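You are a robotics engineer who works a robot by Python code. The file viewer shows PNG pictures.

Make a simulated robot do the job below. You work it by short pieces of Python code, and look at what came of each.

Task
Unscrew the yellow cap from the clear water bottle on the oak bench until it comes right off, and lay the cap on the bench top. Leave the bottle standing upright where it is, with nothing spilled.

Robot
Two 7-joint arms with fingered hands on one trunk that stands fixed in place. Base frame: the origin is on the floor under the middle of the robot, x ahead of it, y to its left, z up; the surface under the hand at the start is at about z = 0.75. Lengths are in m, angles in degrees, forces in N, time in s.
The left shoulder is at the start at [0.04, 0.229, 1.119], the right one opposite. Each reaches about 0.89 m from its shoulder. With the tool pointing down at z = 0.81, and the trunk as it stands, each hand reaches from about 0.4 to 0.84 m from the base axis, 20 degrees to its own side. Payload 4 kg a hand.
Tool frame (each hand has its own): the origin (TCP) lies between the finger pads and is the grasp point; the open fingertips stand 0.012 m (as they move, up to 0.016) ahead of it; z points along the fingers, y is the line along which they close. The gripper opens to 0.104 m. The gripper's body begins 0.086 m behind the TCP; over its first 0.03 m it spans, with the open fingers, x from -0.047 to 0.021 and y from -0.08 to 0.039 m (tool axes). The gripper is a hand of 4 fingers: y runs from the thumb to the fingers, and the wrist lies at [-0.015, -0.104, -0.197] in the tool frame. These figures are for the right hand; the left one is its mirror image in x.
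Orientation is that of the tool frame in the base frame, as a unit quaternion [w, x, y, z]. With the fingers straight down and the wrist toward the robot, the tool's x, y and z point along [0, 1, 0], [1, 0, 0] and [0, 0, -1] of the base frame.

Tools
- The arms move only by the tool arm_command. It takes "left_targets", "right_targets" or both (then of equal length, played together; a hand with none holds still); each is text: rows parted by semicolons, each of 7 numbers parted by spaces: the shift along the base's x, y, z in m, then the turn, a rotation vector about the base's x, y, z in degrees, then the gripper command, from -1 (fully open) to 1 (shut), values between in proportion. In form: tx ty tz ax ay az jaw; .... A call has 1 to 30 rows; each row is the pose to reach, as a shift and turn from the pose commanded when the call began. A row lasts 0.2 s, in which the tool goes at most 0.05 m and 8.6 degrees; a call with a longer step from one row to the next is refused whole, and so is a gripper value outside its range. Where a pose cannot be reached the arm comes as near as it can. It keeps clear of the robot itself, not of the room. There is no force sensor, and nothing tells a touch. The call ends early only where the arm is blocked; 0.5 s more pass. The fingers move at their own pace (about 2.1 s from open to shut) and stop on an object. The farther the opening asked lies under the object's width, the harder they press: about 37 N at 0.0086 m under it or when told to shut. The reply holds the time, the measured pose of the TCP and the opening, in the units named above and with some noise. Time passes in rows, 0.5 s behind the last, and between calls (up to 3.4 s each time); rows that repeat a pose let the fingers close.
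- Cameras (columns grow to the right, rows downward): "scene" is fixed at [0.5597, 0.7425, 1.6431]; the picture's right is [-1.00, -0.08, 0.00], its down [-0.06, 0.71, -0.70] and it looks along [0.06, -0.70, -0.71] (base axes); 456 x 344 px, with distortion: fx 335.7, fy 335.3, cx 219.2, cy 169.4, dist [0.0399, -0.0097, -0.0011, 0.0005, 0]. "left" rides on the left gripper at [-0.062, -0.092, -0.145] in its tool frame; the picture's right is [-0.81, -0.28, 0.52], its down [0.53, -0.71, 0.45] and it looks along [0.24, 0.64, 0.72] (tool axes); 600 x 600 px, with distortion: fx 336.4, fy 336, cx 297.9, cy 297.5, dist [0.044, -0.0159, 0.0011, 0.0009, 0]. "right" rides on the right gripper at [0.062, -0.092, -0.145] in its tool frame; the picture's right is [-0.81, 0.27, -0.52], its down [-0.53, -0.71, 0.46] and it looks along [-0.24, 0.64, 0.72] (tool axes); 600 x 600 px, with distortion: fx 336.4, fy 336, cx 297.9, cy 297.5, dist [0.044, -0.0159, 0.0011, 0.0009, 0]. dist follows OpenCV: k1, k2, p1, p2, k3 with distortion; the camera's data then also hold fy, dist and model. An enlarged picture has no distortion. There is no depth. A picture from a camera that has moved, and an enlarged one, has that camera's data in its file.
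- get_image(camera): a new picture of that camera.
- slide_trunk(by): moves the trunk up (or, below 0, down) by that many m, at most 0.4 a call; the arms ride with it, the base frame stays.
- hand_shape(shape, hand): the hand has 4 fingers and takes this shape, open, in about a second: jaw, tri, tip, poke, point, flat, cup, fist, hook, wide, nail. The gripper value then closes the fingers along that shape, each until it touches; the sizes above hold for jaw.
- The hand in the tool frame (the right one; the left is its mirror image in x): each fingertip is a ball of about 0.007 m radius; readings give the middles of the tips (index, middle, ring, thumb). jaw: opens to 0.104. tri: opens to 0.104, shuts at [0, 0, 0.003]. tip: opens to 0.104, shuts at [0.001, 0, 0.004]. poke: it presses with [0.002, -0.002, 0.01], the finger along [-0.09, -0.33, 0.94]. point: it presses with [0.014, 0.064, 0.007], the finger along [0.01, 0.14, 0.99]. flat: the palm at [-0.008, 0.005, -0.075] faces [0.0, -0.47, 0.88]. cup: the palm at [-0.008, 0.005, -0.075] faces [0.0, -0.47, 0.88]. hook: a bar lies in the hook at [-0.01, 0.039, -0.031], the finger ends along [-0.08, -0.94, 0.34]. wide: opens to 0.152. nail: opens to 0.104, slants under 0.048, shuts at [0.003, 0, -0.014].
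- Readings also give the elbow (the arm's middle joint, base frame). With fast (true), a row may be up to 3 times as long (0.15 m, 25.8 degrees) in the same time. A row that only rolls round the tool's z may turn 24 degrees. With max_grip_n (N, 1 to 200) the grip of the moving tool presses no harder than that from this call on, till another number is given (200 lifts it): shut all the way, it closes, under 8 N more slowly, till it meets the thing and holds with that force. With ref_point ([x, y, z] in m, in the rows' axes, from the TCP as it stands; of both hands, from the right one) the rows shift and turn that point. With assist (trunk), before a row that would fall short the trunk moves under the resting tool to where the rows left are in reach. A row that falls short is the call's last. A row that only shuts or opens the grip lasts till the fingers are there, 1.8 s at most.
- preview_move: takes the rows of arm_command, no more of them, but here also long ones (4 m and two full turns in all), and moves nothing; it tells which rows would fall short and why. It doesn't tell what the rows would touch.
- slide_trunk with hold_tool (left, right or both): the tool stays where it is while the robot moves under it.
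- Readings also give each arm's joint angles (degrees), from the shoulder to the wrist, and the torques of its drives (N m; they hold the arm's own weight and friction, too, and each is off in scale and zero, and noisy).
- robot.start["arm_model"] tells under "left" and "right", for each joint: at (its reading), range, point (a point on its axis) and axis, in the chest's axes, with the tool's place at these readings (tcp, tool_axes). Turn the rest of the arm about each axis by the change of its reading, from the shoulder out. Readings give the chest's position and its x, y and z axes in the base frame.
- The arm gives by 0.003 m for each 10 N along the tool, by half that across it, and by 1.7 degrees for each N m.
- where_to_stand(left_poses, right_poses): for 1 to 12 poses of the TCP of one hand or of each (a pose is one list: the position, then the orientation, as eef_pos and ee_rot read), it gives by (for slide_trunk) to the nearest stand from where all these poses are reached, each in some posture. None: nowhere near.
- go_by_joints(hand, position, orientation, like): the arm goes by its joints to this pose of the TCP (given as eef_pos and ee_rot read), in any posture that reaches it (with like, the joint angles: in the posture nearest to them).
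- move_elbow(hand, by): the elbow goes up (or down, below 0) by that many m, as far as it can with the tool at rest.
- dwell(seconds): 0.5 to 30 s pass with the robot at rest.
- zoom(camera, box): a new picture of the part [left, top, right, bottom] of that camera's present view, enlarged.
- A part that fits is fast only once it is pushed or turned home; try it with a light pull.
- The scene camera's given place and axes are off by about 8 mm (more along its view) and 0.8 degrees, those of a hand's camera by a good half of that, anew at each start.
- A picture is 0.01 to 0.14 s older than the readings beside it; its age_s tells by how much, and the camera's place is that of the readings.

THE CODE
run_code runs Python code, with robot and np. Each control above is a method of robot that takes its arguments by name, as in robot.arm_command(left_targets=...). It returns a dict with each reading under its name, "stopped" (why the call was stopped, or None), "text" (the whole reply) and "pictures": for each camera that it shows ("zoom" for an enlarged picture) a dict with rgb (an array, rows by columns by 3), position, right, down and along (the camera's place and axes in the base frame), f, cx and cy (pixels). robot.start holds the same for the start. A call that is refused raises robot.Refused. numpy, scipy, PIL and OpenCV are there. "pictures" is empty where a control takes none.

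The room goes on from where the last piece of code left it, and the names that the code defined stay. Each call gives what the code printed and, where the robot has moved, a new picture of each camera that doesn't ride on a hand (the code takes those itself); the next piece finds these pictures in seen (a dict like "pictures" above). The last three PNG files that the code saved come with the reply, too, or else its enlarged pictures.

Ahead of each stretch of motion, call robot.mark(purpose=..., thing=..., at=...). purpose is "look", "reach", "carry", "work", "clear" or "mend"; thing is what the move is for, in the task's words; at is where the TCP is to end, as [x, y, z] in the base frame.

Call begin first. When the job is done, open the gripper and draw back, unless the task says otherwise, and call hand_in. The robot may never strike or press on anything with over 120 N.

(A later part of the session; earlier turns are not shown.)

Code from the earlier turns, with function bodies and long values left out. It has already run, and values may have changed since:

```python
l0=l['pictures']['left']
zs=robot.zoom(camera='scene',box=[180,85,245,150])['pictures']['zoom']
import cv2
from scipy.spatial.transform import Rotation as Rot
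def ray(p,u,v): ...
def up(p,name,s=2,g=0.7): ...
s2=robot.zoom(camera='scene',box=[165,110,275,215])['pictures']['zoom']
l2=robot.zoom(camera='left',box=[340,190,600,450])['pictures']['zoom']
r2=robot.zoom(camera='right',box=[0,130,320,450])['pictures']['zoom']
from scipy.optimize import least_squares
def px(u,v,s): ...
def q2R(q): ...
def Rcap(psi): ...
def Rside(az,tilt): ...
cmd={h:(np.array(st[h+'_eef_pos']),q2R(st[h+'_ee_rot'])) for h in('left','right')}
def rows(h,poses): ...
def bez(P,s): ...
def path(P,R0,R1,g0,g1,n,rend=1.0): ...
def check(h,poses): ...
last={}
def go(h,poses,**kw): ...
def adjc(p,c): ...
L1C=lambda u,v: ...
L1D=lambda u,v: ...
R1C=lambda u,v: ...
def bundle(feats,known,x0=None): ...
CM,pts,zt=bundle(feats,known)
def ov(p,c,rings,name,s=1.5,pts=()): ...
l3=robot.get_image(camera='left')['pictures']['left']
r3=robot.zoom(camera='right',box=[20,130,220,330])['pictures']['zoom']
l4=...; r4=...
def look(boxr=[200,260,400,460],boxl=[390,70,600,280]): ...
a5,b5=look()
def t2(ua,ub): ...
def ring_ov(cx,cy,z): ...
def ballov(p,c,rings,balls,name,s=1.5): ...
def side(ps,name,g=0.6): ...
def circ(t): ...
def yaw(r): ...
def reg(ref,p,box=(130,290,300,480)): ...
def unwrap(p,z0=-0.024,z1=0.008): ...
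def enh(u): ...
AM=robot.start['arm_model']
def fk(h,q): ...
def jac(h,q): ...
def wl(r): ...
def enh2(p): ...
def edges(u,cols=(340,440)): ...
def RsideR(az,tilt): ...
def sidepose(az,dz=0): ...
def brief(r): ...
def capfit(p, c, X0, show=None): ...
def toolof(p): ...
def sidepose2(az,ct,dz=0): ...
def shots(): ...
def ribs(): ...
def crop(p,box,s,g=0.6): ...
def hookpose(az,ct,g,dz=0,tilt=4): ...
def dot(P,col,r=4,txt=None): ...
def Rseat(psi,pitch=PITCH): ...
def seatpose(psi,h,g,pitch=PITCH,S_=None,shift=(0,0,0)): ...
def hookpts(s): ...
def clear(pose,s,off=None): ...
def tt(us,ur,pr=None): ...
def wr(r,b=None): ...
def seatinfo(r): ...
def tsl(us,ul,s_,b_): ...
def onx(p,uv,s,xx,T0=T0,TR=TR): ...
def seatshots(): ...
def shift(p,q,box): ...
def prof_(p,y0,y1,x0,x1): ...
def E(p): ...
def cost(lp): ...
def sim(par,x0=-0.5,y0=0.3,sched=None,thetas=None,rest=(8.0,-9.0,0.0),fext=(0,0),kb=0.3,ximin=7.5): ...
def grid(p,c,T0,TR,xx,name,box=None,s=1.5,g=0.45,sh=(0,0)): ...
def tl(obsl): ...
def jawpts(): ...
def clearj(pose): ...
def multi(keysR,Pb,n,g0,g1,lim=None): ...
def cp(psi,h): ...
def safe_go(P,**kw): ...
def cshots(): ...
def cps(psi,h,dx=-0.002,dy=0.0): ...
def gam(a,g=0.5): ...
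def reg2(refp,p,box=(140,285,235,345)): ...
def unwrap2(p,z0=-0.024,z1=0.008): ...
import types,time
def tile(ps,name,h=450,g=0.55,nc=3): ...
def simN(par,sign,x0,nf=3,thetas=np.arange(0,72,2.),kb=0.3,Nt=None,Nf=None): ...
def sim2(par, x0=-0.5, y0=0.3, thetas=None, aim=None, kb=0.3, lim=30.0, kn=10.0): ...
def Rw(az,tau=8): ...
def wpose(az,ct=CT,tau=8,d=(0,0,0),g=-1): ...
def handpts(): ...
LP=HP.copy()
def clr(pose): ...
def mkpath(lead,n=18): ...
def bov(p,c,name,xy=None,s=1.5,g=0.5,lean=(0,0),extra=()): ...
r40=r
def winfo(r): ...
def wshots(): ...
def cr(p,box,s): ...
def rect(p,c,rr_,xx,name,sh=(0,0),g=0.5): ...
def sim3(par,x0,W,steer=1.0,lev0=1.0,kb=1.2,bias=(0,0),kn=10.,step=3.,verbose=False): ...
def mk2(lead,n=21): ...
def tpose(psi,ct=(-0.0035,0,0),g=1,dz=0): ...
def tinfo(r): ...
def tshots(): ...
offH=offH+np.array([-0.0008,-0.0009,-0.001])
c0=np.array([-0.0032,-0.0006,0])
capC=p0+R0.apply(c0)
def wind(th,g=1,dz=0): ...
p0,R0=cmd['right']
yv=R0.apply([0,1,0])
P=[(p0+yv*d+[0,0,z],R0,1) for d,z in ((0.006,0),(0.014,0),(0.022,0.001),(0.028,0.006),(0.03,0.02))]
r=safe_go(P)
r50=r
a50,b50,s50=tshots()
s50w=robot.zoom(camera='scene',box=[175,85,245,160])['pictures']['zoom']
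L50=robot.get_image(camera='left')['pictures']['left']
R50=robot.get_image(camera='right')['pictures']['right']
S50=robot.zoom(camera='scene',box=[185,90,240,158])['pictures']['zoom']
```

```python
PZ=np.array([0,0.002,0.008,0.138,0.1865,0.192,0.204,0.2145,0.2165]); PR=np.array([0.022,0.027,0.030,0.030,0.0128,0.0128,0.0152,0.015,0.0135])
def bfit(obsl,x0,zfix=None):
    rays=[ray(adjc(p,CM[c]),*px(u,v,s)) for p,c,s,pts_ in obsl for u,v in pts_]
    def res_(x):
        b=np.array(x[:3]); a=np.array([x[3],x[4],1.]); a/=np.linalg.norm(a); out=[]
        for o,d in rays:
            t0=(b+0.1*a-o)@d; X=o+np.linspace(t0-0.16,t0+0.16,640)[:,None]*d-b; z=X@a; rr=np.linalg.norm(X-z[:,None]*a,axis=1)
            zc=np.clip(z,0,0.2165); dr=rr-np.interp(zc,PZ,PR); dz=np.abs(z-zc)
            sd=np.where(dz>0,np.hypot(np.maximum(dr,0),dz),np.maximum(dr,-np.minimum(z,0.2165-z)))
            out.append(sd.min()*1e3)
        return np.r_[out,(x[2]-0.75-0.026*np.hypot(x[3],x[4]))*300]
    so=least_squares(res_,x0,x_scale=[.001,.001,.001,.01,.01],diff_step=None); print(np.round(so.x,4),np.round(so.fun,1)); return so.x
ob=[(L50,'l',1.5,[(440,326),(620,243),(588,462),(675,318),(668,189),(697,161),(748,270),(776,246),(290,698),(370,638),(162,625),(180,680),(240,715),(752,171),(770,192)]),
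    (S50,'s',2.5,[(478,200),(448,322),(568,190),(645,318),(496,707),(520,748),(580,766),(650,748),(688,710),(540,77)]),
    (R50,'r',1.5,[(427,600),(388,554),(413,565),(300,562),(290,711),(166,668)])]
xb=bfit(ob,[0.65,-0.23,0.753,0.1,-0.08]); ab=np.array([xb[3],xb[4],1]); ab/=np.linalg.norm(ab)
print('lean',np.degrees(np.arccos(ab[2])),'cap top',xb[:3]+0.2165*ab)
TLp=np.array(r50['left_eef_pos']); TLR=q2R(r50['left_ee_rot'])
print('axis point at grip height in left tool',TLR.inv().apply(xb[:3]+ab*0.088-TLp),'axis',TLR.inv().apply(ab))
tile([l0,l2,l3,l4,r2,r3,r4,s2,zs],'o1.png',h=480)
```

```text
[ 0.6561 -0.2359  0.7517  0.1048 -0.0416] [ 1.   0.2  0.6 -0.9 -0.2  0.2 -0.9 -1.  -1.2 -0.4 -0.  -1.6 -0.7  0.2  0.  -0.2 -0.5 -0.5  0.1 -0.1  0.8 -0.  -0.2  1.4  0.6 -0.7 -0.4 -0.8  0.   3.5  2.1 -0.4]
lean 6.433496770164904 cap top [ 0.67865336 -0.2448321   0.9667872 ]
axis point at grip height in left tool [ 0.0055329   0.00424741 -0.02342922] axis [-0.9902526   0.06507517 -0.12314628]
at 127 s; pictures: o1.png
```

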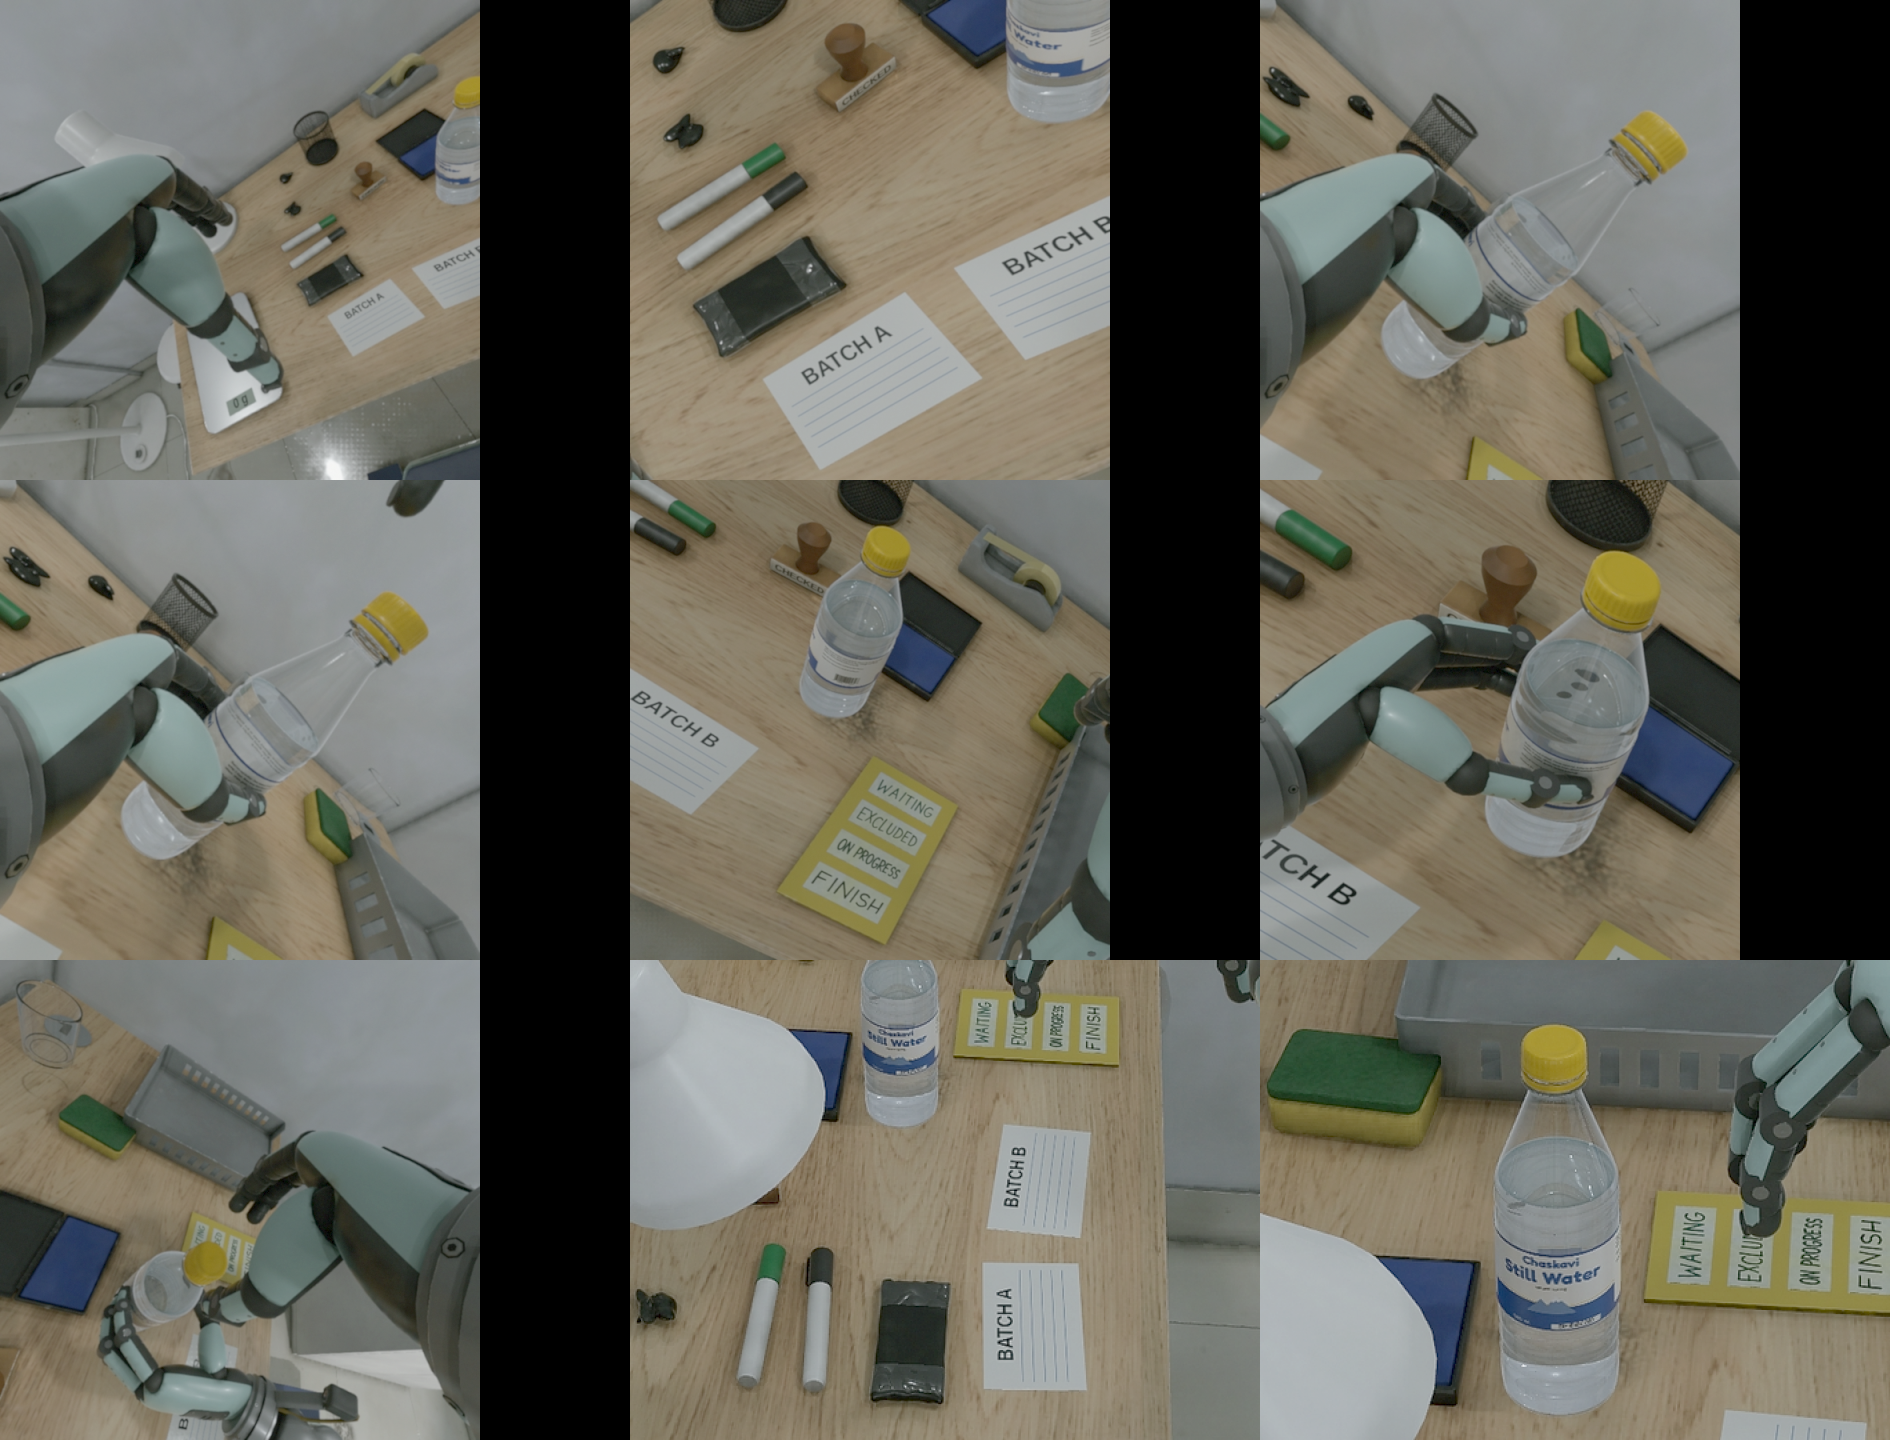

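```python
tgt=np.array([0.674,-0.258,0.7497])
ax=np.cross(ab,[0,0,1]); Dr=Rot.from_rotvec(ax/np.linalg.norm(ax)*np.arccos(ab[2]))
pL,RLc=cmd['left']; offL=pL-TLp; print('offL',offL)
def Lmove(s,lift=0):
    R=Rot.from_rotvec(Dr.as_rotvec()*s); b=xb[:3]+(tgt-xb[:3])*s+[0,0,lift]
    return (b+R.apply(TLp-xb[:3])+offL,R*RLc,1)
PL=[Lmove(s,l) for s,l in ((0.1,0.002),(0.35,0.004),(0.65,0.004),(0.9,0.003),(1,0.0))]
print(check('left',PL),np.round(PL[-1][0],4),np.round(PL[-1][1].as_matrix(),3))
for az,tl_ in ((-60,8),(-60,4),(-66,6),(-72,6),(-55,6)):
    R=Rside(az,tl_); ctL=np.array([0.008,0.002,-0.044]); pp=np.array([0.674,-0.258,0.836])-R.apply(ctL)+offL
    pv=robot.preview_move(left_targets=rows('left',PL+[(pp,R,0)])); 
    LW=pp-offL+R.apply(LP[:,:3]); capA=np.array([0.675,-0.257,0.9625])
    print(az,tl_,np.round(pp,3),pv['text'].split('\n')[0][:150],'| clr',[clr(wpose(a,np.array([-0.017,0.002,-0.066])))[2] for a in (-15,-5,5,20,45)],'low',round(float((LW[:,2]-LP[:,3]).min()),3))
```

```text
offL [0.0004 0.0003 0.0024]
(np.float64(0.0061), np.float64(1.93)) [ 0.6826 -0.2806  0.8424] [[-0.     0.862  0.507]
 [ 0.141  0.502 -0.854]
 [-0.99   0.071 -0.121]]
-60 8 [ 0.695 -0.297  0.84 ] left hand would fall short: row 4, 5, 6 (row 4: joint 2, 7 at its end (1 is at the shoulder); short by 0.007 m and 2.0 degrees; the last pose is in re | clr [0.024, 0.041, 0.039, 0.033, 0.044] low 0.803
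-60 4 [ 0.695 -0.297  0.843] left hand would fall short: row 4, 5, 6 (row 4: joint 2, 7 at its end (1 is at the shoulder); short by 0.007 m and 2.0 degrees; the last pose is in re | clr [0.032, 0.044, 0.037, 0.031, 0.042] low 0.796
-66 6 [ 0.691 -0.299  0.842] left hand would fall short: row 4, 5, 6 (row 4: joint 2, 7 at its end (1 is at the shoulder); short by 0.007 m and 2.0 degrees; the last pose is in re | clr [0.038, 0.041, 0.034, 0.032, 0.048] low 0.8
-72 6 [ 0.686 -0.301  0.842] left hand would fall short: row 4, 5, 6 (row 4: joint 2, 7 at its end (1 is at the shoulder); short by 0.007 m and 2.0 degrees; the last pose is in re | clr [0.043, 0.037, 0.032, 0.034, 0.054] low 0.8
-55 6 [ 0.698 -0.295  0.842] left hand would fall short: row 4, 5, 6 (row 4: joint 2, 7 at its end (1 is at the shoulder); short by 0.007 m and 2.0 degrees; the last pose is in re | clr [0.02, 0.037, 0.042, 0.033, 0.039] low 0.8
at 127 s; pictures: scene
```

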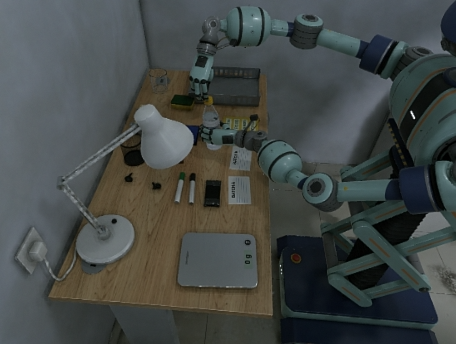

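```python
print(pv['text'])
chest=np.array(r50['chest position']); CA=np.array(r50['chest axes']).T
def ik(h,p,R,q0,dz=0,w0=1e-4,qref=None):
    rg_=np.array(AM[h]['range']); pc=CA.T@(p-chest-[0,0,dz]); Rc=CA.T@R.as_matrix()
    def rs(q):
        x,Rm,_,_=fk(h,q); return np.r_[(x-pc)*1e3,np.degrees(Rot.from_matrix(Rm@Rc.T).as_rotvec())*3,w0*(q-(q0 if qref is None else qref))*30]
    so=least_squares(rs,np.clip(q0,rg_[:,0]+2.01,rg_[:,1]-2.01),bounds=(rg_[:,0]+2,rg_[:,1]-2)); return so.x,np.linalg.norm(so.fun[:6])
q0=np.array(r50['left_joint angles']); print(ik('left',TLp,TLR,q0))
for dz in (0,-0.05,-0.1,-0.15):
    out=[]
    q,e_=ik('left',PL[-1][0]-offL,PL[-1][1],q0,dz); print('dz',dz,'restore',np.round(q),round(e_,1))
    for az,tl_ in ((-60,12),(-60,6),(-70,6),(-70,12),(-80,6),(-50,6)):
        R=Rside(az,tl_); pp=np.array([0.674,-0.258,0.838])-R.apply([0.008,0.002,-0.044])
        q,e_=ik('left',pp,R,q0,dz); print('    ',az,tl_,np.round(q),round(e_,1))
```

```text
left hand would fall short: row 4, 5, 6 (row 4: joint 2, 7 at its end (1 is at the shoulder); short by 0.007 m and 2.0 degrees; the last pose is in reach with the trunk moved by -0.1 m; with assist the robot looks for a place from which the rows are in reach)
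left fingertips at the last pose, as now bent (base frame): [[0.723, -0.282, 0.843], [0.723, -0.281, 0.829], [0.722, -0.275, 0.813], [0.682, -0.31, 0.842]]
(array([ 50.6399912 , -16.96975857, -67.78206561,  43.89030011, -41.65789837, -33.37692429, 169.99999999]), np.float64(0.0002591981139585388))
dz 0 restore [ 47. -21. -57.  39. -57. -27. 170.] 18.3
     -60 12 [ 57. -21. -73.  35. -33. -29. 170.] 23.7
     -60 6 [ 52. -21. -63.  37. -43. -27. 170.] 30.5
     -70 6 [ 52. -21. -58.  34. -49. -15. 170.] 22.7
     -70 12 [ 56. -21. -68.  31. -39. -17. 170.] 15.1
     -80 6 [ 52. -21. -52.  31. -54.  -2. 170.] 19.9
     -50 6 [ 53. -21. -67.  39. -39. -37. 170.] 42.0
dz -0.05 restore [ 50. -21. -58.  42. -54. -31. 170.] 3.7
     -60 12 [ 61. -21. -77.  37. -27. -33. 170.] 9.9
     -60 6 [ 56. -21. -65.  39. -40. -30. 170.] 16.3
     -70 6 [ 55. -21. -59.  37. -46. -17. 170.] 7.5
     -70 12 [ 61. -21. -72.  34. -33. -20. 170.] 0.0
     -80 6 [ 55. -21. -53.  32. -51.  -2. 170.] 4.1
     -50 6 [ 57. -21. -70.  42. -35. -41. 170.] 29.2
dz -0.1 restore [ 59. -17. -72.  49. -36. -39. 169.] 0.0
     -60 12 [ 66. -21. -78.  40. -20. -38. 167.] 0.0
     -60 6 [ 60. -21. -68.  42. -34. -34. 170.] 4.5
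     -70 6 [ 61. -18. -69.  42. -32. -23. 170.] 0.0
     -70 12 [ 66. -17. -76.  44. -16. -27. 160.] 0.0
     -80 6 [ 63. -15. -71.  41. -29. -10. 170.] 0.0
     -50 6 [ 62. -21. -73.  44. -29. -45. 170.] 19.0
dz -0.15 restore [ 63. -15. -70.  55. -27. -43. 161.] 0.0
     -60 12 [ 67. -20. -69.  47. -16. -41. 154.] 0.0
     -60 6 [ 65. -20. -68.  46. -26. -38. 165.] 0.0
     -70 6 [ 67. -15. -73.  49. -18. -28. 164.] 0.0
     -70 12 [ 70. -15. -76.  50.  -5. -31. 154.] 0.0
     -80 6 [ 72. -12. -81.  48. -14. -16. 170.] 0.0
     -50 6 [ 68. -21. -76.  46. -21. -49. 170.] 11.3
at 127 s; pictures: none, as the robot has not moved
```

```python
qr=np.array(r50['right_joint angles'])
for dz in (-0.07,-0.09,-0.11):
    print('dz',dz)
    q=np.array([114.9,39.4,-120,88,73.5,-59.6,70.6]); ln=[]
    for psi in (-15,-45,-60,-75,-90):
        q,e_=ik('right',capA,Rcap(psi),q,dz); ln.append((psi,int(q[5]),int(q[6]),round(e_)))
    q=qr.copy()
    for psi in (45,60,75,85):
        q,e_=ik('right',capA,Rcap(psi),q,dz); ln.append((psi,int(q[3]),int(q[5]),round(e_)))
    print('  ',ln)
    q=np.array(r40['right_joint angles']); ln=[]
    for az in (-10,10,30,45,55):
        e=wpose(az,np.array([-0.017,0.002,-0.066])); q,e_=ik('right',e[0]-offH,e[1],q,dz); ln.append((az,np.round(q).astype(int).tolist(),round(e_)))
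    print('  ',ln)

def wrapsim(mu=0.65,sign=1,c0=(2,-66),kp=(4.5,4.5,4.5),aim=(113,100,67),nfing=1,kb=1.2,thumb=-19.,palmoff=0.,W=45,trace=False):
    M0=np.array([32,-75.5]); Ls=np.array([44.7,23.8,16.1]); rl=np.array([8.5,8,7.]); R=14.; kn=15.; kt=15.
    kp=np.array(kp)*1e3; q_open=np.radians([65,10,9.]); q_aim=np.radians(aim); n2=np.array([-0.47,0.88]); n2/=np.linalg.norm(n2); pp=np.array([8,-81.])+palmoff*n2
    q=q_open+(q_aim-q_open)*0.62; c=np.array(c0,float); cn=c.copy(); ft=np.zeros(5); out=[]; thp=0
    seq=[(f,0) for f in np.linspace(0.62,1,14)]+[(1,t) for t in np.arange(2,W+1,2.)]
    for f,th in seq:
        qa=q_open+(q_aim-q_open)*f; dth=np.radians(th-thp)*sign; thp=th; q_prev=q.copy(); c_prev=c.copy()
        def forces(v):
            c=v[:2]; q=v[2:]/40; a=np.cumsum(q); D=np.c_[np.cos(a),np.sin(a)]; Jp=np.vstack([M0,M0+np.cumsum(D*Ls[:,None],0)])
            Fc=-kb*(c-cn); tq=kp*(qa-q); fs=np.zeros(5); ns=np.zeros(5); dq=q-q_prev; dc=c-c_prev
            for i in range(5):
                if i<3:
                    u=np.clip((c-Jp[i])@D[i],0,Ls[i]); d=Jp[i]+u*D[i]-c; L=np.hypot(*d); n=d/L; pen=R+rl[i]-L; mlt=nfing
                elif i==3: n=-n2; pen=R-(c-pp)@n2; mlt=1
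                else: n=np.array([-1.,0]); pen=R-(c[0]-thumb); mlt=1
                if pen<=0: continue
                fn=kn*pen; t=np.array([-n[1],n[0]]); X=c+n*R; vs=dc@t+R*dth
                if i<3:
                    for j in range(i+1): rj=X-Jp[j]; vs-=dq[j]*(-rj[1]*t[0]+rj[0]*t[1])
                f_=np.clip(ft[i]+kt*vs,-mu*fn,mu*fn); F=fn*n+f_*t; Fc=Fc-F*mlt; fs[i]=f_; ns[i]=fn
                if i<3:
                    for j in range(i+1): rj=X-Jp[j]; tq[j]+=rj[0]*F[1]-rj[1]*F[0]
            return np.r_[Fc,tq/40],fs,ns
        v=np.r_[c,q*40]; vel=np.zeros(5); Ms=np.array([90*nfing,90*nfing,120,70,30.])
        for it in range(500):
            F=forces(v)[0]; vel=0.85*vel+F/Ms; v=v+vel
            if np.abs(F).max()<0.05: break
        F,ft,ns=forces(v); c=v[:2].copy(); q=v[2:]/40
        w=np.r_[[nfing]*3,1,1]; out.append(np.r_[th,sign*(ft*w).sum()*0.015,c,np.degrees(q),ns])
    return np.array(out)
t0=time.time()
for mu_ in (0.65,1.0):
    for sign,nm in ((1,'thumb down'),(-1,'thumb up')):
        for nf in (1,2):
            for c0_ in ((-1,-67),(3,-65)):
                o=wrapsim(mu_,sign,c0_,nfing=nf,thumb=-22 if sign>0 else -60); i=o[:,1].argmax()
                print(mu_,nm,nf,c0_,'max %.2f at %d'%(o[i,1],o[i,0]),'T10,20,40',np.round(o[[18,23,33],1],2),'c',np.round(o[13,2:4]),np.round(o[-1,2:4]),'N',np.round(o[13,7:]),np.round(o[i,7:]))
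print(time.time()-t0)
```

```text
dz -0.07
   [(-15, -64, 61, 0), (-45, -79, 89, 0), (-60, -87, 99, 0), (-75, -95, 107, 0), (-90, -102, 113, 0), (45, 63, -62, 0), (60, 52, -72, 0), (75, 36, -85, 0), (85, 10, -98, 0)]
   [(-10, [76, 56, -84, 91, -21, -8, 21], 0), (10, [71, 52, -74, 77, -16, 24, 11], 0), (30, [74, 44, -74, 57, -15, 56, 7], 0), (45, [79, 31, -75, 30, -15, 84, 4], 0), (55, [81, 22, -71, 11, -22, 101, 1], 11)]
dz -0.09
   [(-15, -65, 59, 0), (-45, -80, 87, 0), (-60, -88, 97, 0), (-75, -96, 105, 0), (-90, -104, 111, 0), (45, 62, -65, 0), (60, 50, -74, 0), (75, 33, -87, 0), (85, 10, -98, 3)]
   [(-10, [82, 56, -89, 92, -17, -9, 20], 0), (10, [76, 53, -79, 78, -13, 23, 11], 0), (30, [78, 45, -79, 58, -11, 55, 7], 0), (45, [81, 33, -79, 32, -12, 83, 5], 0), (55, [83, 22, -71, 11, -21, 101, 3], 10)]
dz -0.11
   [(-15, -67, 57, 0), (-45, -82, 85, 0), (-60, -90, 95, 0), (-75, -97, 103, 0), (-90, -105, 108, 0), (45, 60, -67, 0), (60, 48, -76, 0), (75, 29, -90, 0), (85, 10, -99, 5)]
   [(-10, [87, 57, -93, 92, -14, -9, 20], 0), (10, [82, 54, -84, 79, -10, 23, 11], 0), (30, [82, 46, -83, 58, -8, 55, 8], 0), (45, [84, 34, -83, 33, -9, 82, 6], 0), (55, [85, 22, -75, 11, -18, 101, 4], 9)]
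0.65 thumb down 1 (-1, -67) max 0.53 at 44 T10,20,40 [0.4  0.37 0.45] c [  1. -70.] [  5. -68.] N [ 0.  0. 28. 23.  0.] [11.  0. 33. 22.  0.]
0.65 thumb down 1 (3, -65) max 0.79 at 38 T10,20,40 [0.27 0.43 0.79] c [  5. -68.] [  5. -68.] N [ 0.  0. 29. 23.  0.] [23.  0. 35. 23.  0.]
0.65 thumb down 2 (-1, -67) max 1.23 at 44 T10,20,40 [0.75 0.65 1.06] c [  2. -72.] [  5. -70.] N [ 0.  0. 26. 44.  0.] [15.  0. 30. 42.  0.]
0.65 thumb down 2 (3, -65) max 1.33 at 32 T10,20,40 [0.54 0.97 1.33] c [  6. -69.] [  6. -70.] N [ 0.  0. 26. 44.  0.] [17.  0. 29. 43.  0.]
0.65 thumb up 1 (-1, -67) max 0.34 at 16 T10,20,40 [0.19 0.32 0.23] c [  1. -70.] [ -2. -72.] N [ 0.  0. 28. 23.  0.] [ 0.  0. 28. 22.  0.]
0.65 thumb up 1 (3, -65) max 0.46 at 16 T10,20,40 [0.28 0.45 0.37] c [  5. -68.] [  2. -70.] N [ 0.  0. 29. 23.  0.] [ 0.  0. 27. 24.  0.]
0.65 thumb up 2 (-1, -67) max 0.69 at 18 T10,20,40 [0.29 0.67 0.46] c [  2. -72.] [ -2. -73.] N [ 0.  0. 26. 44.  0.] [ 0.  0. 26. 43.  0.]
0.65 thumb up 2 (3, -65) max 0.91 at 18 T10,20,40 [0.45 0.9  0.71] c [  6. -69.] [  2. -71.] N [ 0.  0. 26. 44.  0.] [ 0.  0. 25. 45.  0.]
1.0 thumb down 1 (-1, -67) max 0.73 at 44 T10,20,40 [0.51 0.59 0.51] c [  1. -70.] [  4. -69.] N [ 0.  0. 28. 23.  0.] [ 4.  0. 29. 26.  0.]
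1.0 thumb down 1 (3, -65) max 1.15 at 44 T10,20,40 [0.4  0.5  1.05] c [  5. -68.] [  4. -69.] N [ 0.  0. 29. 23.  0.] [22.  0. 39. 27.  0.]
1.0 thumb down 2 (-1, -67) max 1.41 at 44 T10,20,40 [0.85 1.08 1.19] c [  2. -72.] [  5. -70.] N [ 0.  0. 26. 44.  0.] [ 8.  0. 31. 42.  0.]
1.0 thumb down 2 (3, -65) max 2.44 at 44 T10,20,40 [0.65 1.07 2.21] c [  6. -69.] [  5. -71.] N [ 0.  0. 26. 44.  0.] [24.  0. 35. 50.  0.]
1.0 thumb up 1 (-1, -67) max 0.52 at 20 T10,20,40 [0.19 0.52 0.4 ] c [  1. -70.] [ -1. -71.] N [ 0.  0. 28. 23.  0.] [ 0.  0. 29. 22.  0.]
1.0 thumb up 1 (3, -65) max 0.67 at 22 T10,20,40 [0.28 0.63 0.57] c [  5. -68.] [  4. -69.] N [ 0.  0. 29. 23.  0.] [ 0.  0. 28. 24.  0.]
1.0 thumb up 2 (-1, -67) max 1.05 at 24 T10,20,40 [0.29 0.86 0.82] c [  2. -72.] [ -1. -72.] N [ 0.  0. 26. 44.  0.] [ 0.  0. 27. 42.  0.]
1.0 thumb up 2 (3, -65) max 1.32 at 26 T10,20,40 [0.45 1.04 1.14] c [  6. -69.] [  4. -70.] N [ 0.  0. 26. 44.  0.] [ 0.  0. 26. 45.  0.]
7.099777698516846
at 127 s; pictures: none, as the robot has not moved
```

```python
robot.mark(purpose='mend',thing='clear water bottle',at=[float(v) for v in PL[-1][0]-offL])
r=robot.slide_trunk(by=-0.08,hold_tool='both'); print(r['text']); print(r['stopped']); last['r']=r; r51=r
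print('left moved',np.round(np.array(r['left_eef_pos'])-TLp,4),np.round(np.degrees((q2R(r['left_ee_rot'])*TLR.inv()).as_rotvec()),2))
print('right moved',np.round(np.array(r['right_eef_pos'])-r50['right_eef_pos'],4))
pv=robot.preview_move(left_targets=rows('left',PL)); print(pv['text'])
```

```text
t: 128.6
left_eef_pos: [0.6761, -0.2619, 0.8393]
left_ee_rot: [0.543, 0.388, 0.674, -0.316]
left_grip_width: 0.0388
left_shape: jaw
left_fingertips: [[-0.0047, 0.0254, 0.0022], [0.0102, 0.0284, 0.0033], [0.0276, 0.0306, -0.0007], [-0.0003, -0.0224, 0.0015]]
left_joint angles: [57.4, -10.9, -71.9, 61.8, -22.9, -45.5, 158.0]
left_joint torques: [20.15, -9.02, 7.09, 3.85, -1.09, 0.16, -0.19]
left_elbow: [0.3273, 0.1361, 0.8726]
right_eef_pos: [0.69, -0.227, 0.9835]
right_ee_rot: [-0.007, 0.145, 0.989, 0.003]
right_grip_width: 0.0
right_shape: tri
right_fingertips: [[0.0091, 0.0042, 0.0027], [-0.0086, 0.0075, 0.0009], [-0.0255, -0.0041, -0.0654], [0.0008, 0.0068, -0.0008]]
right_joint angles: [104.0, 27.1, -92.2, 37.1, 127.3, -84.4, -60.9]
right_joint torques: [21.91, -0.79, 4.35, 0.34, 0.48, 0.34, 0.13]
right_elbow: [0.3492, -0.3586, 1.1201]
trunk travel left (down, up): [-0.246, 0.261]
chest position: [0.0146, -0.0008, 1.0435]
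chest axes: [[0.9999, 0.0, -0.0141], [0.0, 1.0, 0.0001], [0.0141, -0.0001, 0.9999]]
None
left moved [ 0.0025  0.0006 -0.0003] [0. 0. 0.]
right moved [0.0023 0.0013 0.0015]
every row is in reach
left fingertips at the last pose, as now bent (base frame): [[0.707, -0.27, 0.847], [0.709, -0.268, 0.832], [0.709, -0.261, 0.816], [0.665, -0.294, 0.839]]
at 129 s; pictures: scene
```

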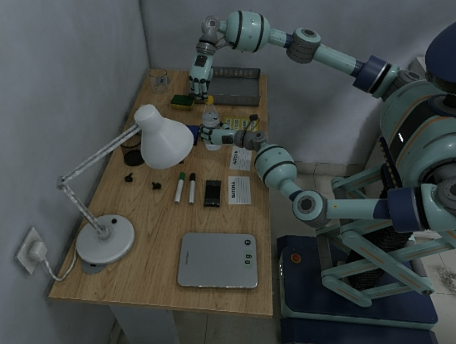

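```python
L51=robot.get_image(camera='left')['pictures']['left']
def tsh(pa,pb,box,m=12):
    g=lambda q:cv2.cvtColor(q['rgb'],cv2.COLOR_RGB2GRAY).astype(np.float32)
    x0,y0,x1,y1=box; mm=cv2.matchTemplate(g(pb)[y0-m:y1+m,x0-m:x1+m],g(pa)[y0:y1,x0:x1],cv2.TM_CCOEFF_NORMED); _,v,_,loc=cv2.minMaxLoc(mm); return np.array(loc)-m,round(v,3)
print('cap',tsh(L50,L51,(420,100,525,200)),'label',tsh(L50,L51,(280,270,350,360)),'foot',tsh(L50,L51,(105,420,190,480)))
TL1=np.array(r51['left_eef_pos']); TLR1=q2R(r51['left_ee_rot'])
cmd['left']=(TL1.copy(),TLR1); cmd['right']=(np.array(r51['right_eef_pos']),q2R(r51['right_ee_rot'])); offH=np.zeros(3); offL=np.zeros(3)
xb1=xb[:3]+(TL1-TLp)
def Lmove(s,lift=0):
    R=Rot.from_rotvec(Dr.as_rotvec()*s); b=xb1+(tgt-xb1)*s+[0,0,lift]
    return (b+R.apply(TL1-xb1),R*TLR1,1)
PL=[Lmove(s,l) for s,l in ((0.08,0.003),(0.33,0.005),(0.65,0.005),(0.92,0.0035),(1,0.0))]
print(check('left',PL))
r=go('left',PL); r52=r
print('left err',np.round(np.array(r['left_eef_pos'])-cmd['left'][0],4),np.round(np.degrees((q2R(r['left_ee_rot'])*cmd['left'][1].inv()).as_rotvec()),2))
L52=robot.get_image(camera='left')['pictures']['left']; R52=robot.get_image(camera='right')['pictures']['right']
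S52=robot.zoom(camera='scene',box=[185,90,240,158])['pictures']['zoom']
print('cap',tsh(L51,L52,(420,100,525,200),30),'label',tsh(L51,L52,(280,270,350,360)),'foot',tsh(L51,L52,(105,420,190,480)))
bov(L52,'l','o1.png',xy=(0.674,-0.258)); bov(R52,'r','o2.png',xy=(0.674,-0.258)); bov(S52,'s','o3.png',xy=(0.674,-0.258),s=2.5)
```

```text
cap (array([7, 9]), 0.928) label (array([0, 4]), 0.864) foot (array([-5, -5]), 0.943)
(np.float64(0.0064), np.float64(2.06))
t: 129.9
left_eef_pos: [0.6814, -0.2811, 0.8406]
left_ee_rot: [0.585, 0.394, 0.639, -0.306]
left_grip_width: 0.0388
left_shape: jaw
left_fingertips: [[-0.0051, 0.0266, 0.0027], [0.0102, 0.0284, 0.0033], [0.0276, 0.0306, -0.0007], [-0.0003, -0.0225, 0.0021]]
left_joint angles: [58.1, -15.5, -74.2, 52.4, -36.1, -41.6, 170.8]
left_joint torques: [21.12, -9.63, 6.8, 4.64, -1.18, -0.18, -0.16]
left_elbow: [0.3173, 0.1098, 0.8769]
right_eef_pos: [0.6884, -0.2286, 0.983]
right_ee_rot: [-0.007, 0.145, 0.989, 0.003]
right_grip_width: 0.0
right_shape: tri
right_fingertips: [[0.0091, 0.0042, 0.0027], [-0.0086, 0.0075, 0.0009], [-0.0255, -0.0041, -0.0654], [0.0008, 0.0068, -0.0008]]
right_joint angles: [104.1, 27.0, -92.2, 36.8, 127.3, -84.6, -60.9]
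right_joint torques: [22.38, -1.11, 4.42, -0.39, 0.57, 0.22, 0.08]
right_elbow: [0.3542, -0.3546, 1.1173]
left joints allow a turn about the tool's z of: [10.0, -100.0]
trunk travel left (down, up): [-0.246, 0.261]
chest position: [0.0152, -0.0005, 1.0408]
chest axes: [[0.9999, 0.0, -0.0142], [0.0, 1.0, 0.0004], [0.0142, -0.0004, 0.9999]]
left err [-0.0008 -0.0002  0.0006] [ 0.37 -0.11  0.15]
cap (array([1, 2]), 0.956) label (array([0, 0]), 0.869) foot (array([0, 0]), 0.934)
at 130 s; pictures: scene, o1.png, o2.png, o3.png
```

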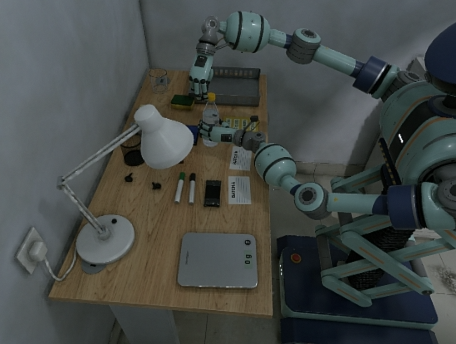

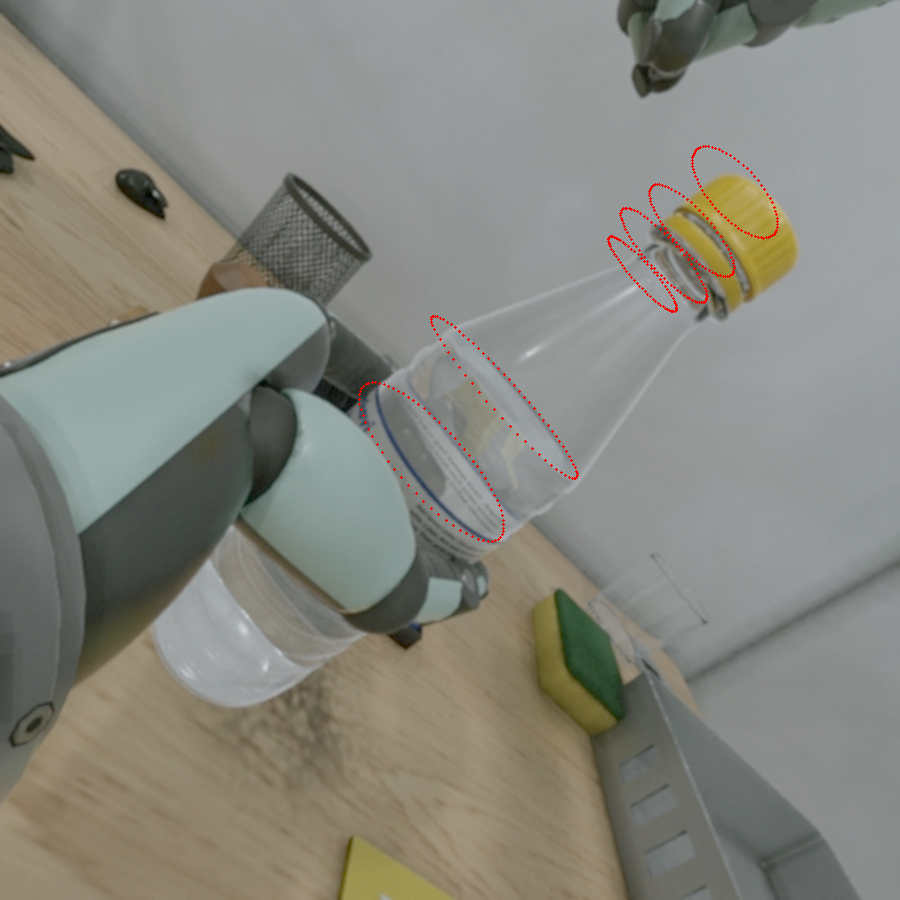

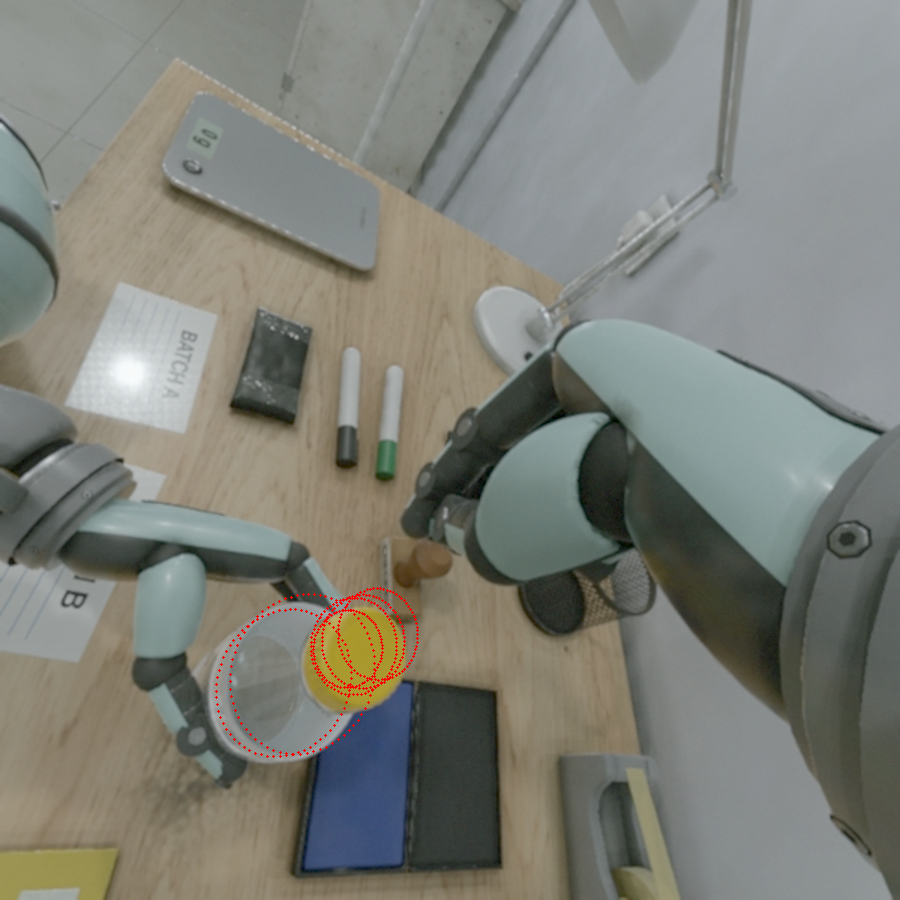

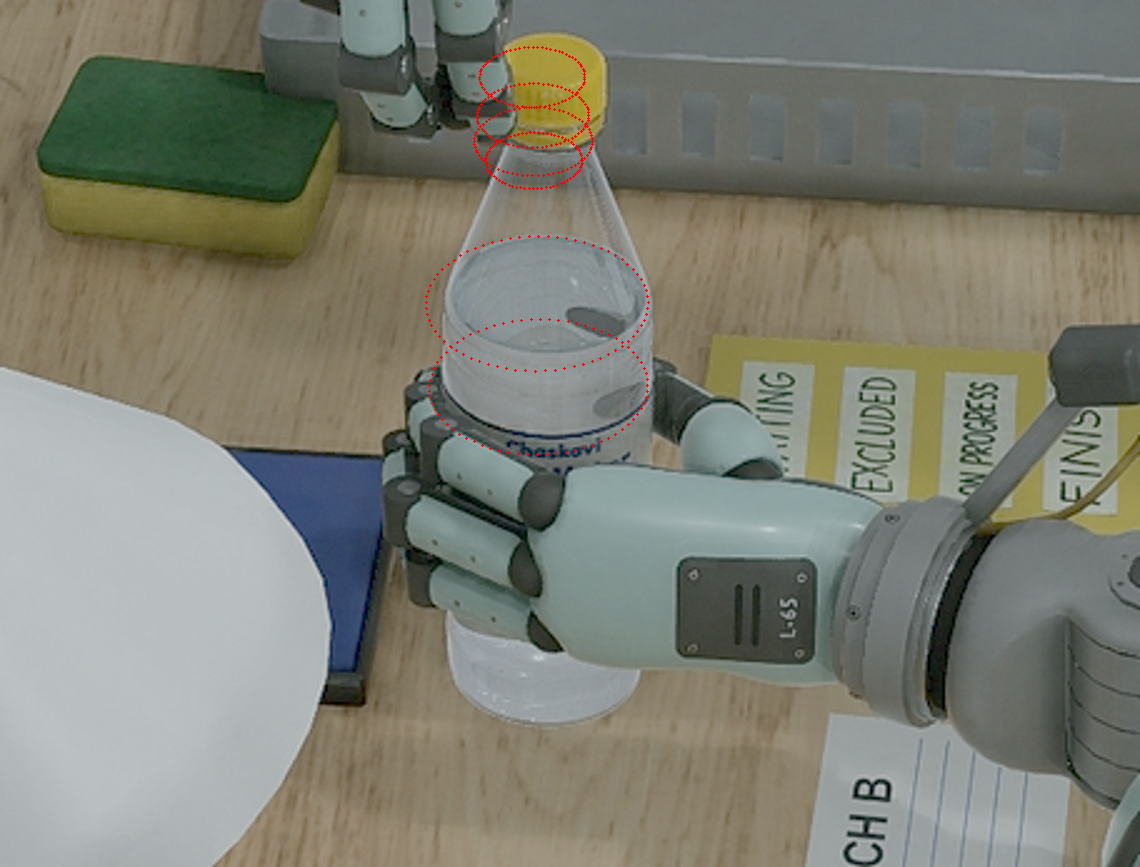

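```python
L53=robot.get_image(camera='left')['pictures']['left']
print('cap',tsh(L52,L53,(430,110,535,215),30),'foot',tsh(L52,L53,(105,420,190,480)))
ob=[(L52,'l',1.5,[(448,333),(640,260),(583,472),(688,335),(688,205),(714,180),(764,293),(792,265),(290,687),(355,644),(153,635),(180,680),(235,707),(770,195),(788,217)]),
    (S52,'s',2.5,[(503,155),(450,285),(595,155),(650,288),(448,655),(475,705),(540,726),(610,708),(637,680),(555,33),(607,90)]),
    (R52,'r',1.5,[(406,650),(362,606),(392,690),(290,602),(285,762),(207,690)])]
xb=bfit(ob,[0.674,-0.256,0.752,-0.02,-0.04]); ab=np.array([xb[3],xb[4],1]); ab/=np.linalg.norm(ab)
print('lean',np.degrees(np.arccos(ab[2])),'cap top',xb[:3]+0.2165*ab, wl(r52))
```

```text
cap (array([0, 0]), 0.998) foot (array([0, 0]), 0.999)
[ 0.6755 -0.2539  0.7502 -0.0293 -0.0568] [-0.2 -1.9 -0.8 -0.  -1.  -0.1  0.2 -1.   0.6  1.   0.8 -0.8  0.5 -0.2 -0.2  0.3 -0.8 -0.3  0.9 -1.7 -0.6  0.3  1.4  2.3  1.1  0.1  1.4  1.2 -0.2  2.5  0.9 -6.9 -0.4]
lean 3.656062721666881 cap top [ 0.66913549 -0.26619785  0.96624352] [-0.53  1.92  6.21  0.16  0.05 -0.4 ]
at 130 s; pictures: none, as the robot has not moved
```

```python
TL1=np.array(r52['left_eef_pos']); TLR1=q2R(r52['left_ee_rot']); offL=cmd['left'][0]-TL1; RLc=cmd['left'][1]
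ax=np.cross(ab,[0,0,1]); Dr=Rot.from_rotvec(ax/np.linalg.norm(ax)*np.arccos(ab[2])); tgt=np.array([0.6745,-0.2555,0.7487]); xb1=xb[:3]
def Lmove(s,lift=0):
    R=Rot.from_rotvec(Dr.as_rotvec()*s); b=xb1+(tgt-xb1)*s+[0,0,lift]
    return (b+R.apply(TL1-xb1)+offL,R*RLc,1)
PL=[Lmove(s,l) for s,l in ((0.3,0.002),(0.75,0.002),(1,0.0))]
p0,R0=cmd['right']; Pr=[(p0+np.array([-0.008,-0.02,0.012])*s+[0,0,0.006*np.sin(np.pi*s)],R0,g) for s,g in ((0.3,0.8),(0.75,0.6),(1,0.4))]
pv=robot.preview_move(left_targets=rows('left',PL),right_targets=rows('right',Pr)); print(pv['text'])
if pv['text'].startswith('every'):
    robot.mark(purpose='mend',thing='clear water bottle',at=[float(v) for v in PL[-1][0]-offL])
    r=safe_go(Pr,left_targets=rows('left',PL))
    if not r['stopped']: cmd['left']=(PL[-1][0],PL[-1][1])
    robot.mark(purpose='reach',thing='yellow cap',at=[0.735,-0.26,0.94])
    r=robot.hand_shape(shape='jaw',hand='right'); last['r']=r; r54=r; print(r['text'])
    L54=robot.get_image(camera='left')['pictures']['left']; R54=robot.get_image(camera='right')['pictures']['right']
    S54=robot.zoom(camera='scene',box=[185,90,240,158])['pictures']['zoom']
    print('cap',tsh(L52,L54,(430,110,535,215),30),'foot',tsh(L52,L54,(105,420,190,480)),wl(r))
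    bov(L54,'l','o1.png',xy=(0.6745,-0.2555)); bov(R54,'r','o2.png',xy=(0.6745,-0.2555)); bov(S54,'s','o3.png',xy=(0.6745,-0.2555),s=2.5)
```

```text
every row is in reach
left fingertips at the last pose, as now bent (base frame): [[0.708, -0.267, 0.845], [0.708, -0.266, 0.83], [0.708, -0.259, 0.814], [0.665, -0.291, 0.84]]
right fingertips at the last pose, as now bent (base frame): [[0.673, -0.241, 0.993], [0.69, -0.243, 0.994], [0.704, -0.26, 1.061], [0.682, -0.241, 0.996]]
t: 131.0
left_eef_pos: [0.683, -0.2778, 0.841]
left_ee_rot: [0.587, 0.372, 0.638, -0.332]
left_grip_width: 0.0384
left_shape: jaw
left_fingertips: [[-0.0051, 0.0266, 0.0027], [0.0115, 0.0283, 0.0029], [0.0271, 0.0302, -0.0012], [-0.0029, -0.0218, 0.0018]]
left_joint angles: [54.9, -15.8, -68.4, 52.8, -38.9, -38.9, 170.2]
left_joint torques: [18.72, -10.15, 5.59, 4.06, -0.66, -0.06, -0.17]
left_elbow: [0.3106, 0.1056, 0.8651]
right_eef_pos: [0.6816, -0.2486, 0.9957]
right_ee_rot: [-0.006, 0.145, 0.989, 0.003]
right_grip_width: 0.0222
right_shape: tri
right_fingertips: [[0.0078, 0.0196, 0.0037], [-0.0089, 0.0201, 0.0035], [-0.0251, -0.0061, -0.0552], [-0.0003, -0.0199, 0.0029]]
right_joint angles: [105.2, 29.2, -91.5, 37.5, 126.9, -86.7, -61.4]
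right_joint torques: [21.35, -1.04, 4.63, -0.44, 0.56, 0.36, 0.07]
right_elbow: [0.3438, -0.3723, 1.125]
left joints allow a turn about the tool's z of: [10.0, -100.0]
right joints allow a turn about the tool's z of: [170.0, 0.0]
trunk travel left (down, up): [-0.246, 0.261]
chest position: [0.0149, -0.0001, 1.0411]
chest axes: [[0.9999, 0.0, -0.0138], [0.0, 1.0, -0.0001], [0.0138, 0.0001, 0.9999]]
t: 132.1
left_eef_pos: [0.6829, -0.2781, 0.8408]
left_ee_rot: [0.587, 0.372, 0.638, -0.331]
left_grip_width: 0.0383
left_shape: jaw
left_fingertips: [[-0.0051, 0.0266, 0.0027], [0.0115, 0.0283, 0.0029], [0.0271, 0.0302, -0.0012], [-0.0029, -0.0218, 0.0018]]
left_joint angles: [54.9, -15.8, -68.5, 52.8, -39.0, -39.0, 170.2]
left_joint torques: [18.07, -8.93, 5.6, 3.72, -0.37, -0.18, -0.23]
left_elbow: [0.3106, 0.1056, 0.8651]
right_eef_pos: [0.6816, -0.2487, 0.9954]
right_ee_rot: [-0.007, 0.145, 0.989, 0.003]
right_grip_width: 0.0975
right_shape: jaw
right_fingertips: [[0.0056, 0.0568, 0.003], [-0.0107, 0.0582, 0.0043], [-0.0266, 0.0511, 0.0019], [-0.0003, -0.0593, 0.0018]]
right_joint angles: [105.2, 29.2, -91.5, 37.5, 126.9, -86.7, -61.4]
right_joint torques: [21.94, -2.04, 5.01, -0.15, 0.58, 0.34, 0.05]
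right_elbow: [0.3468, -0.371, 1.1204]
trunk travel left (down, up): [-0.246, 0.261]
chest position: [0.0149, -0.0002, 1.041]
chest axes: [[0.9999, 0.0, -0.0138], [0.0, 1.0, 0.0001], [0.0138, -0.0001, 0.9999]]
cap (array([ 0, -2]), 0.969) foot (array([1, 2]), 0.95) [-2.69  2.83  2.71  0.31  0.56 -0.34]
at 134 s; pictures: scene, o1.png, o2.png, o3.png
```

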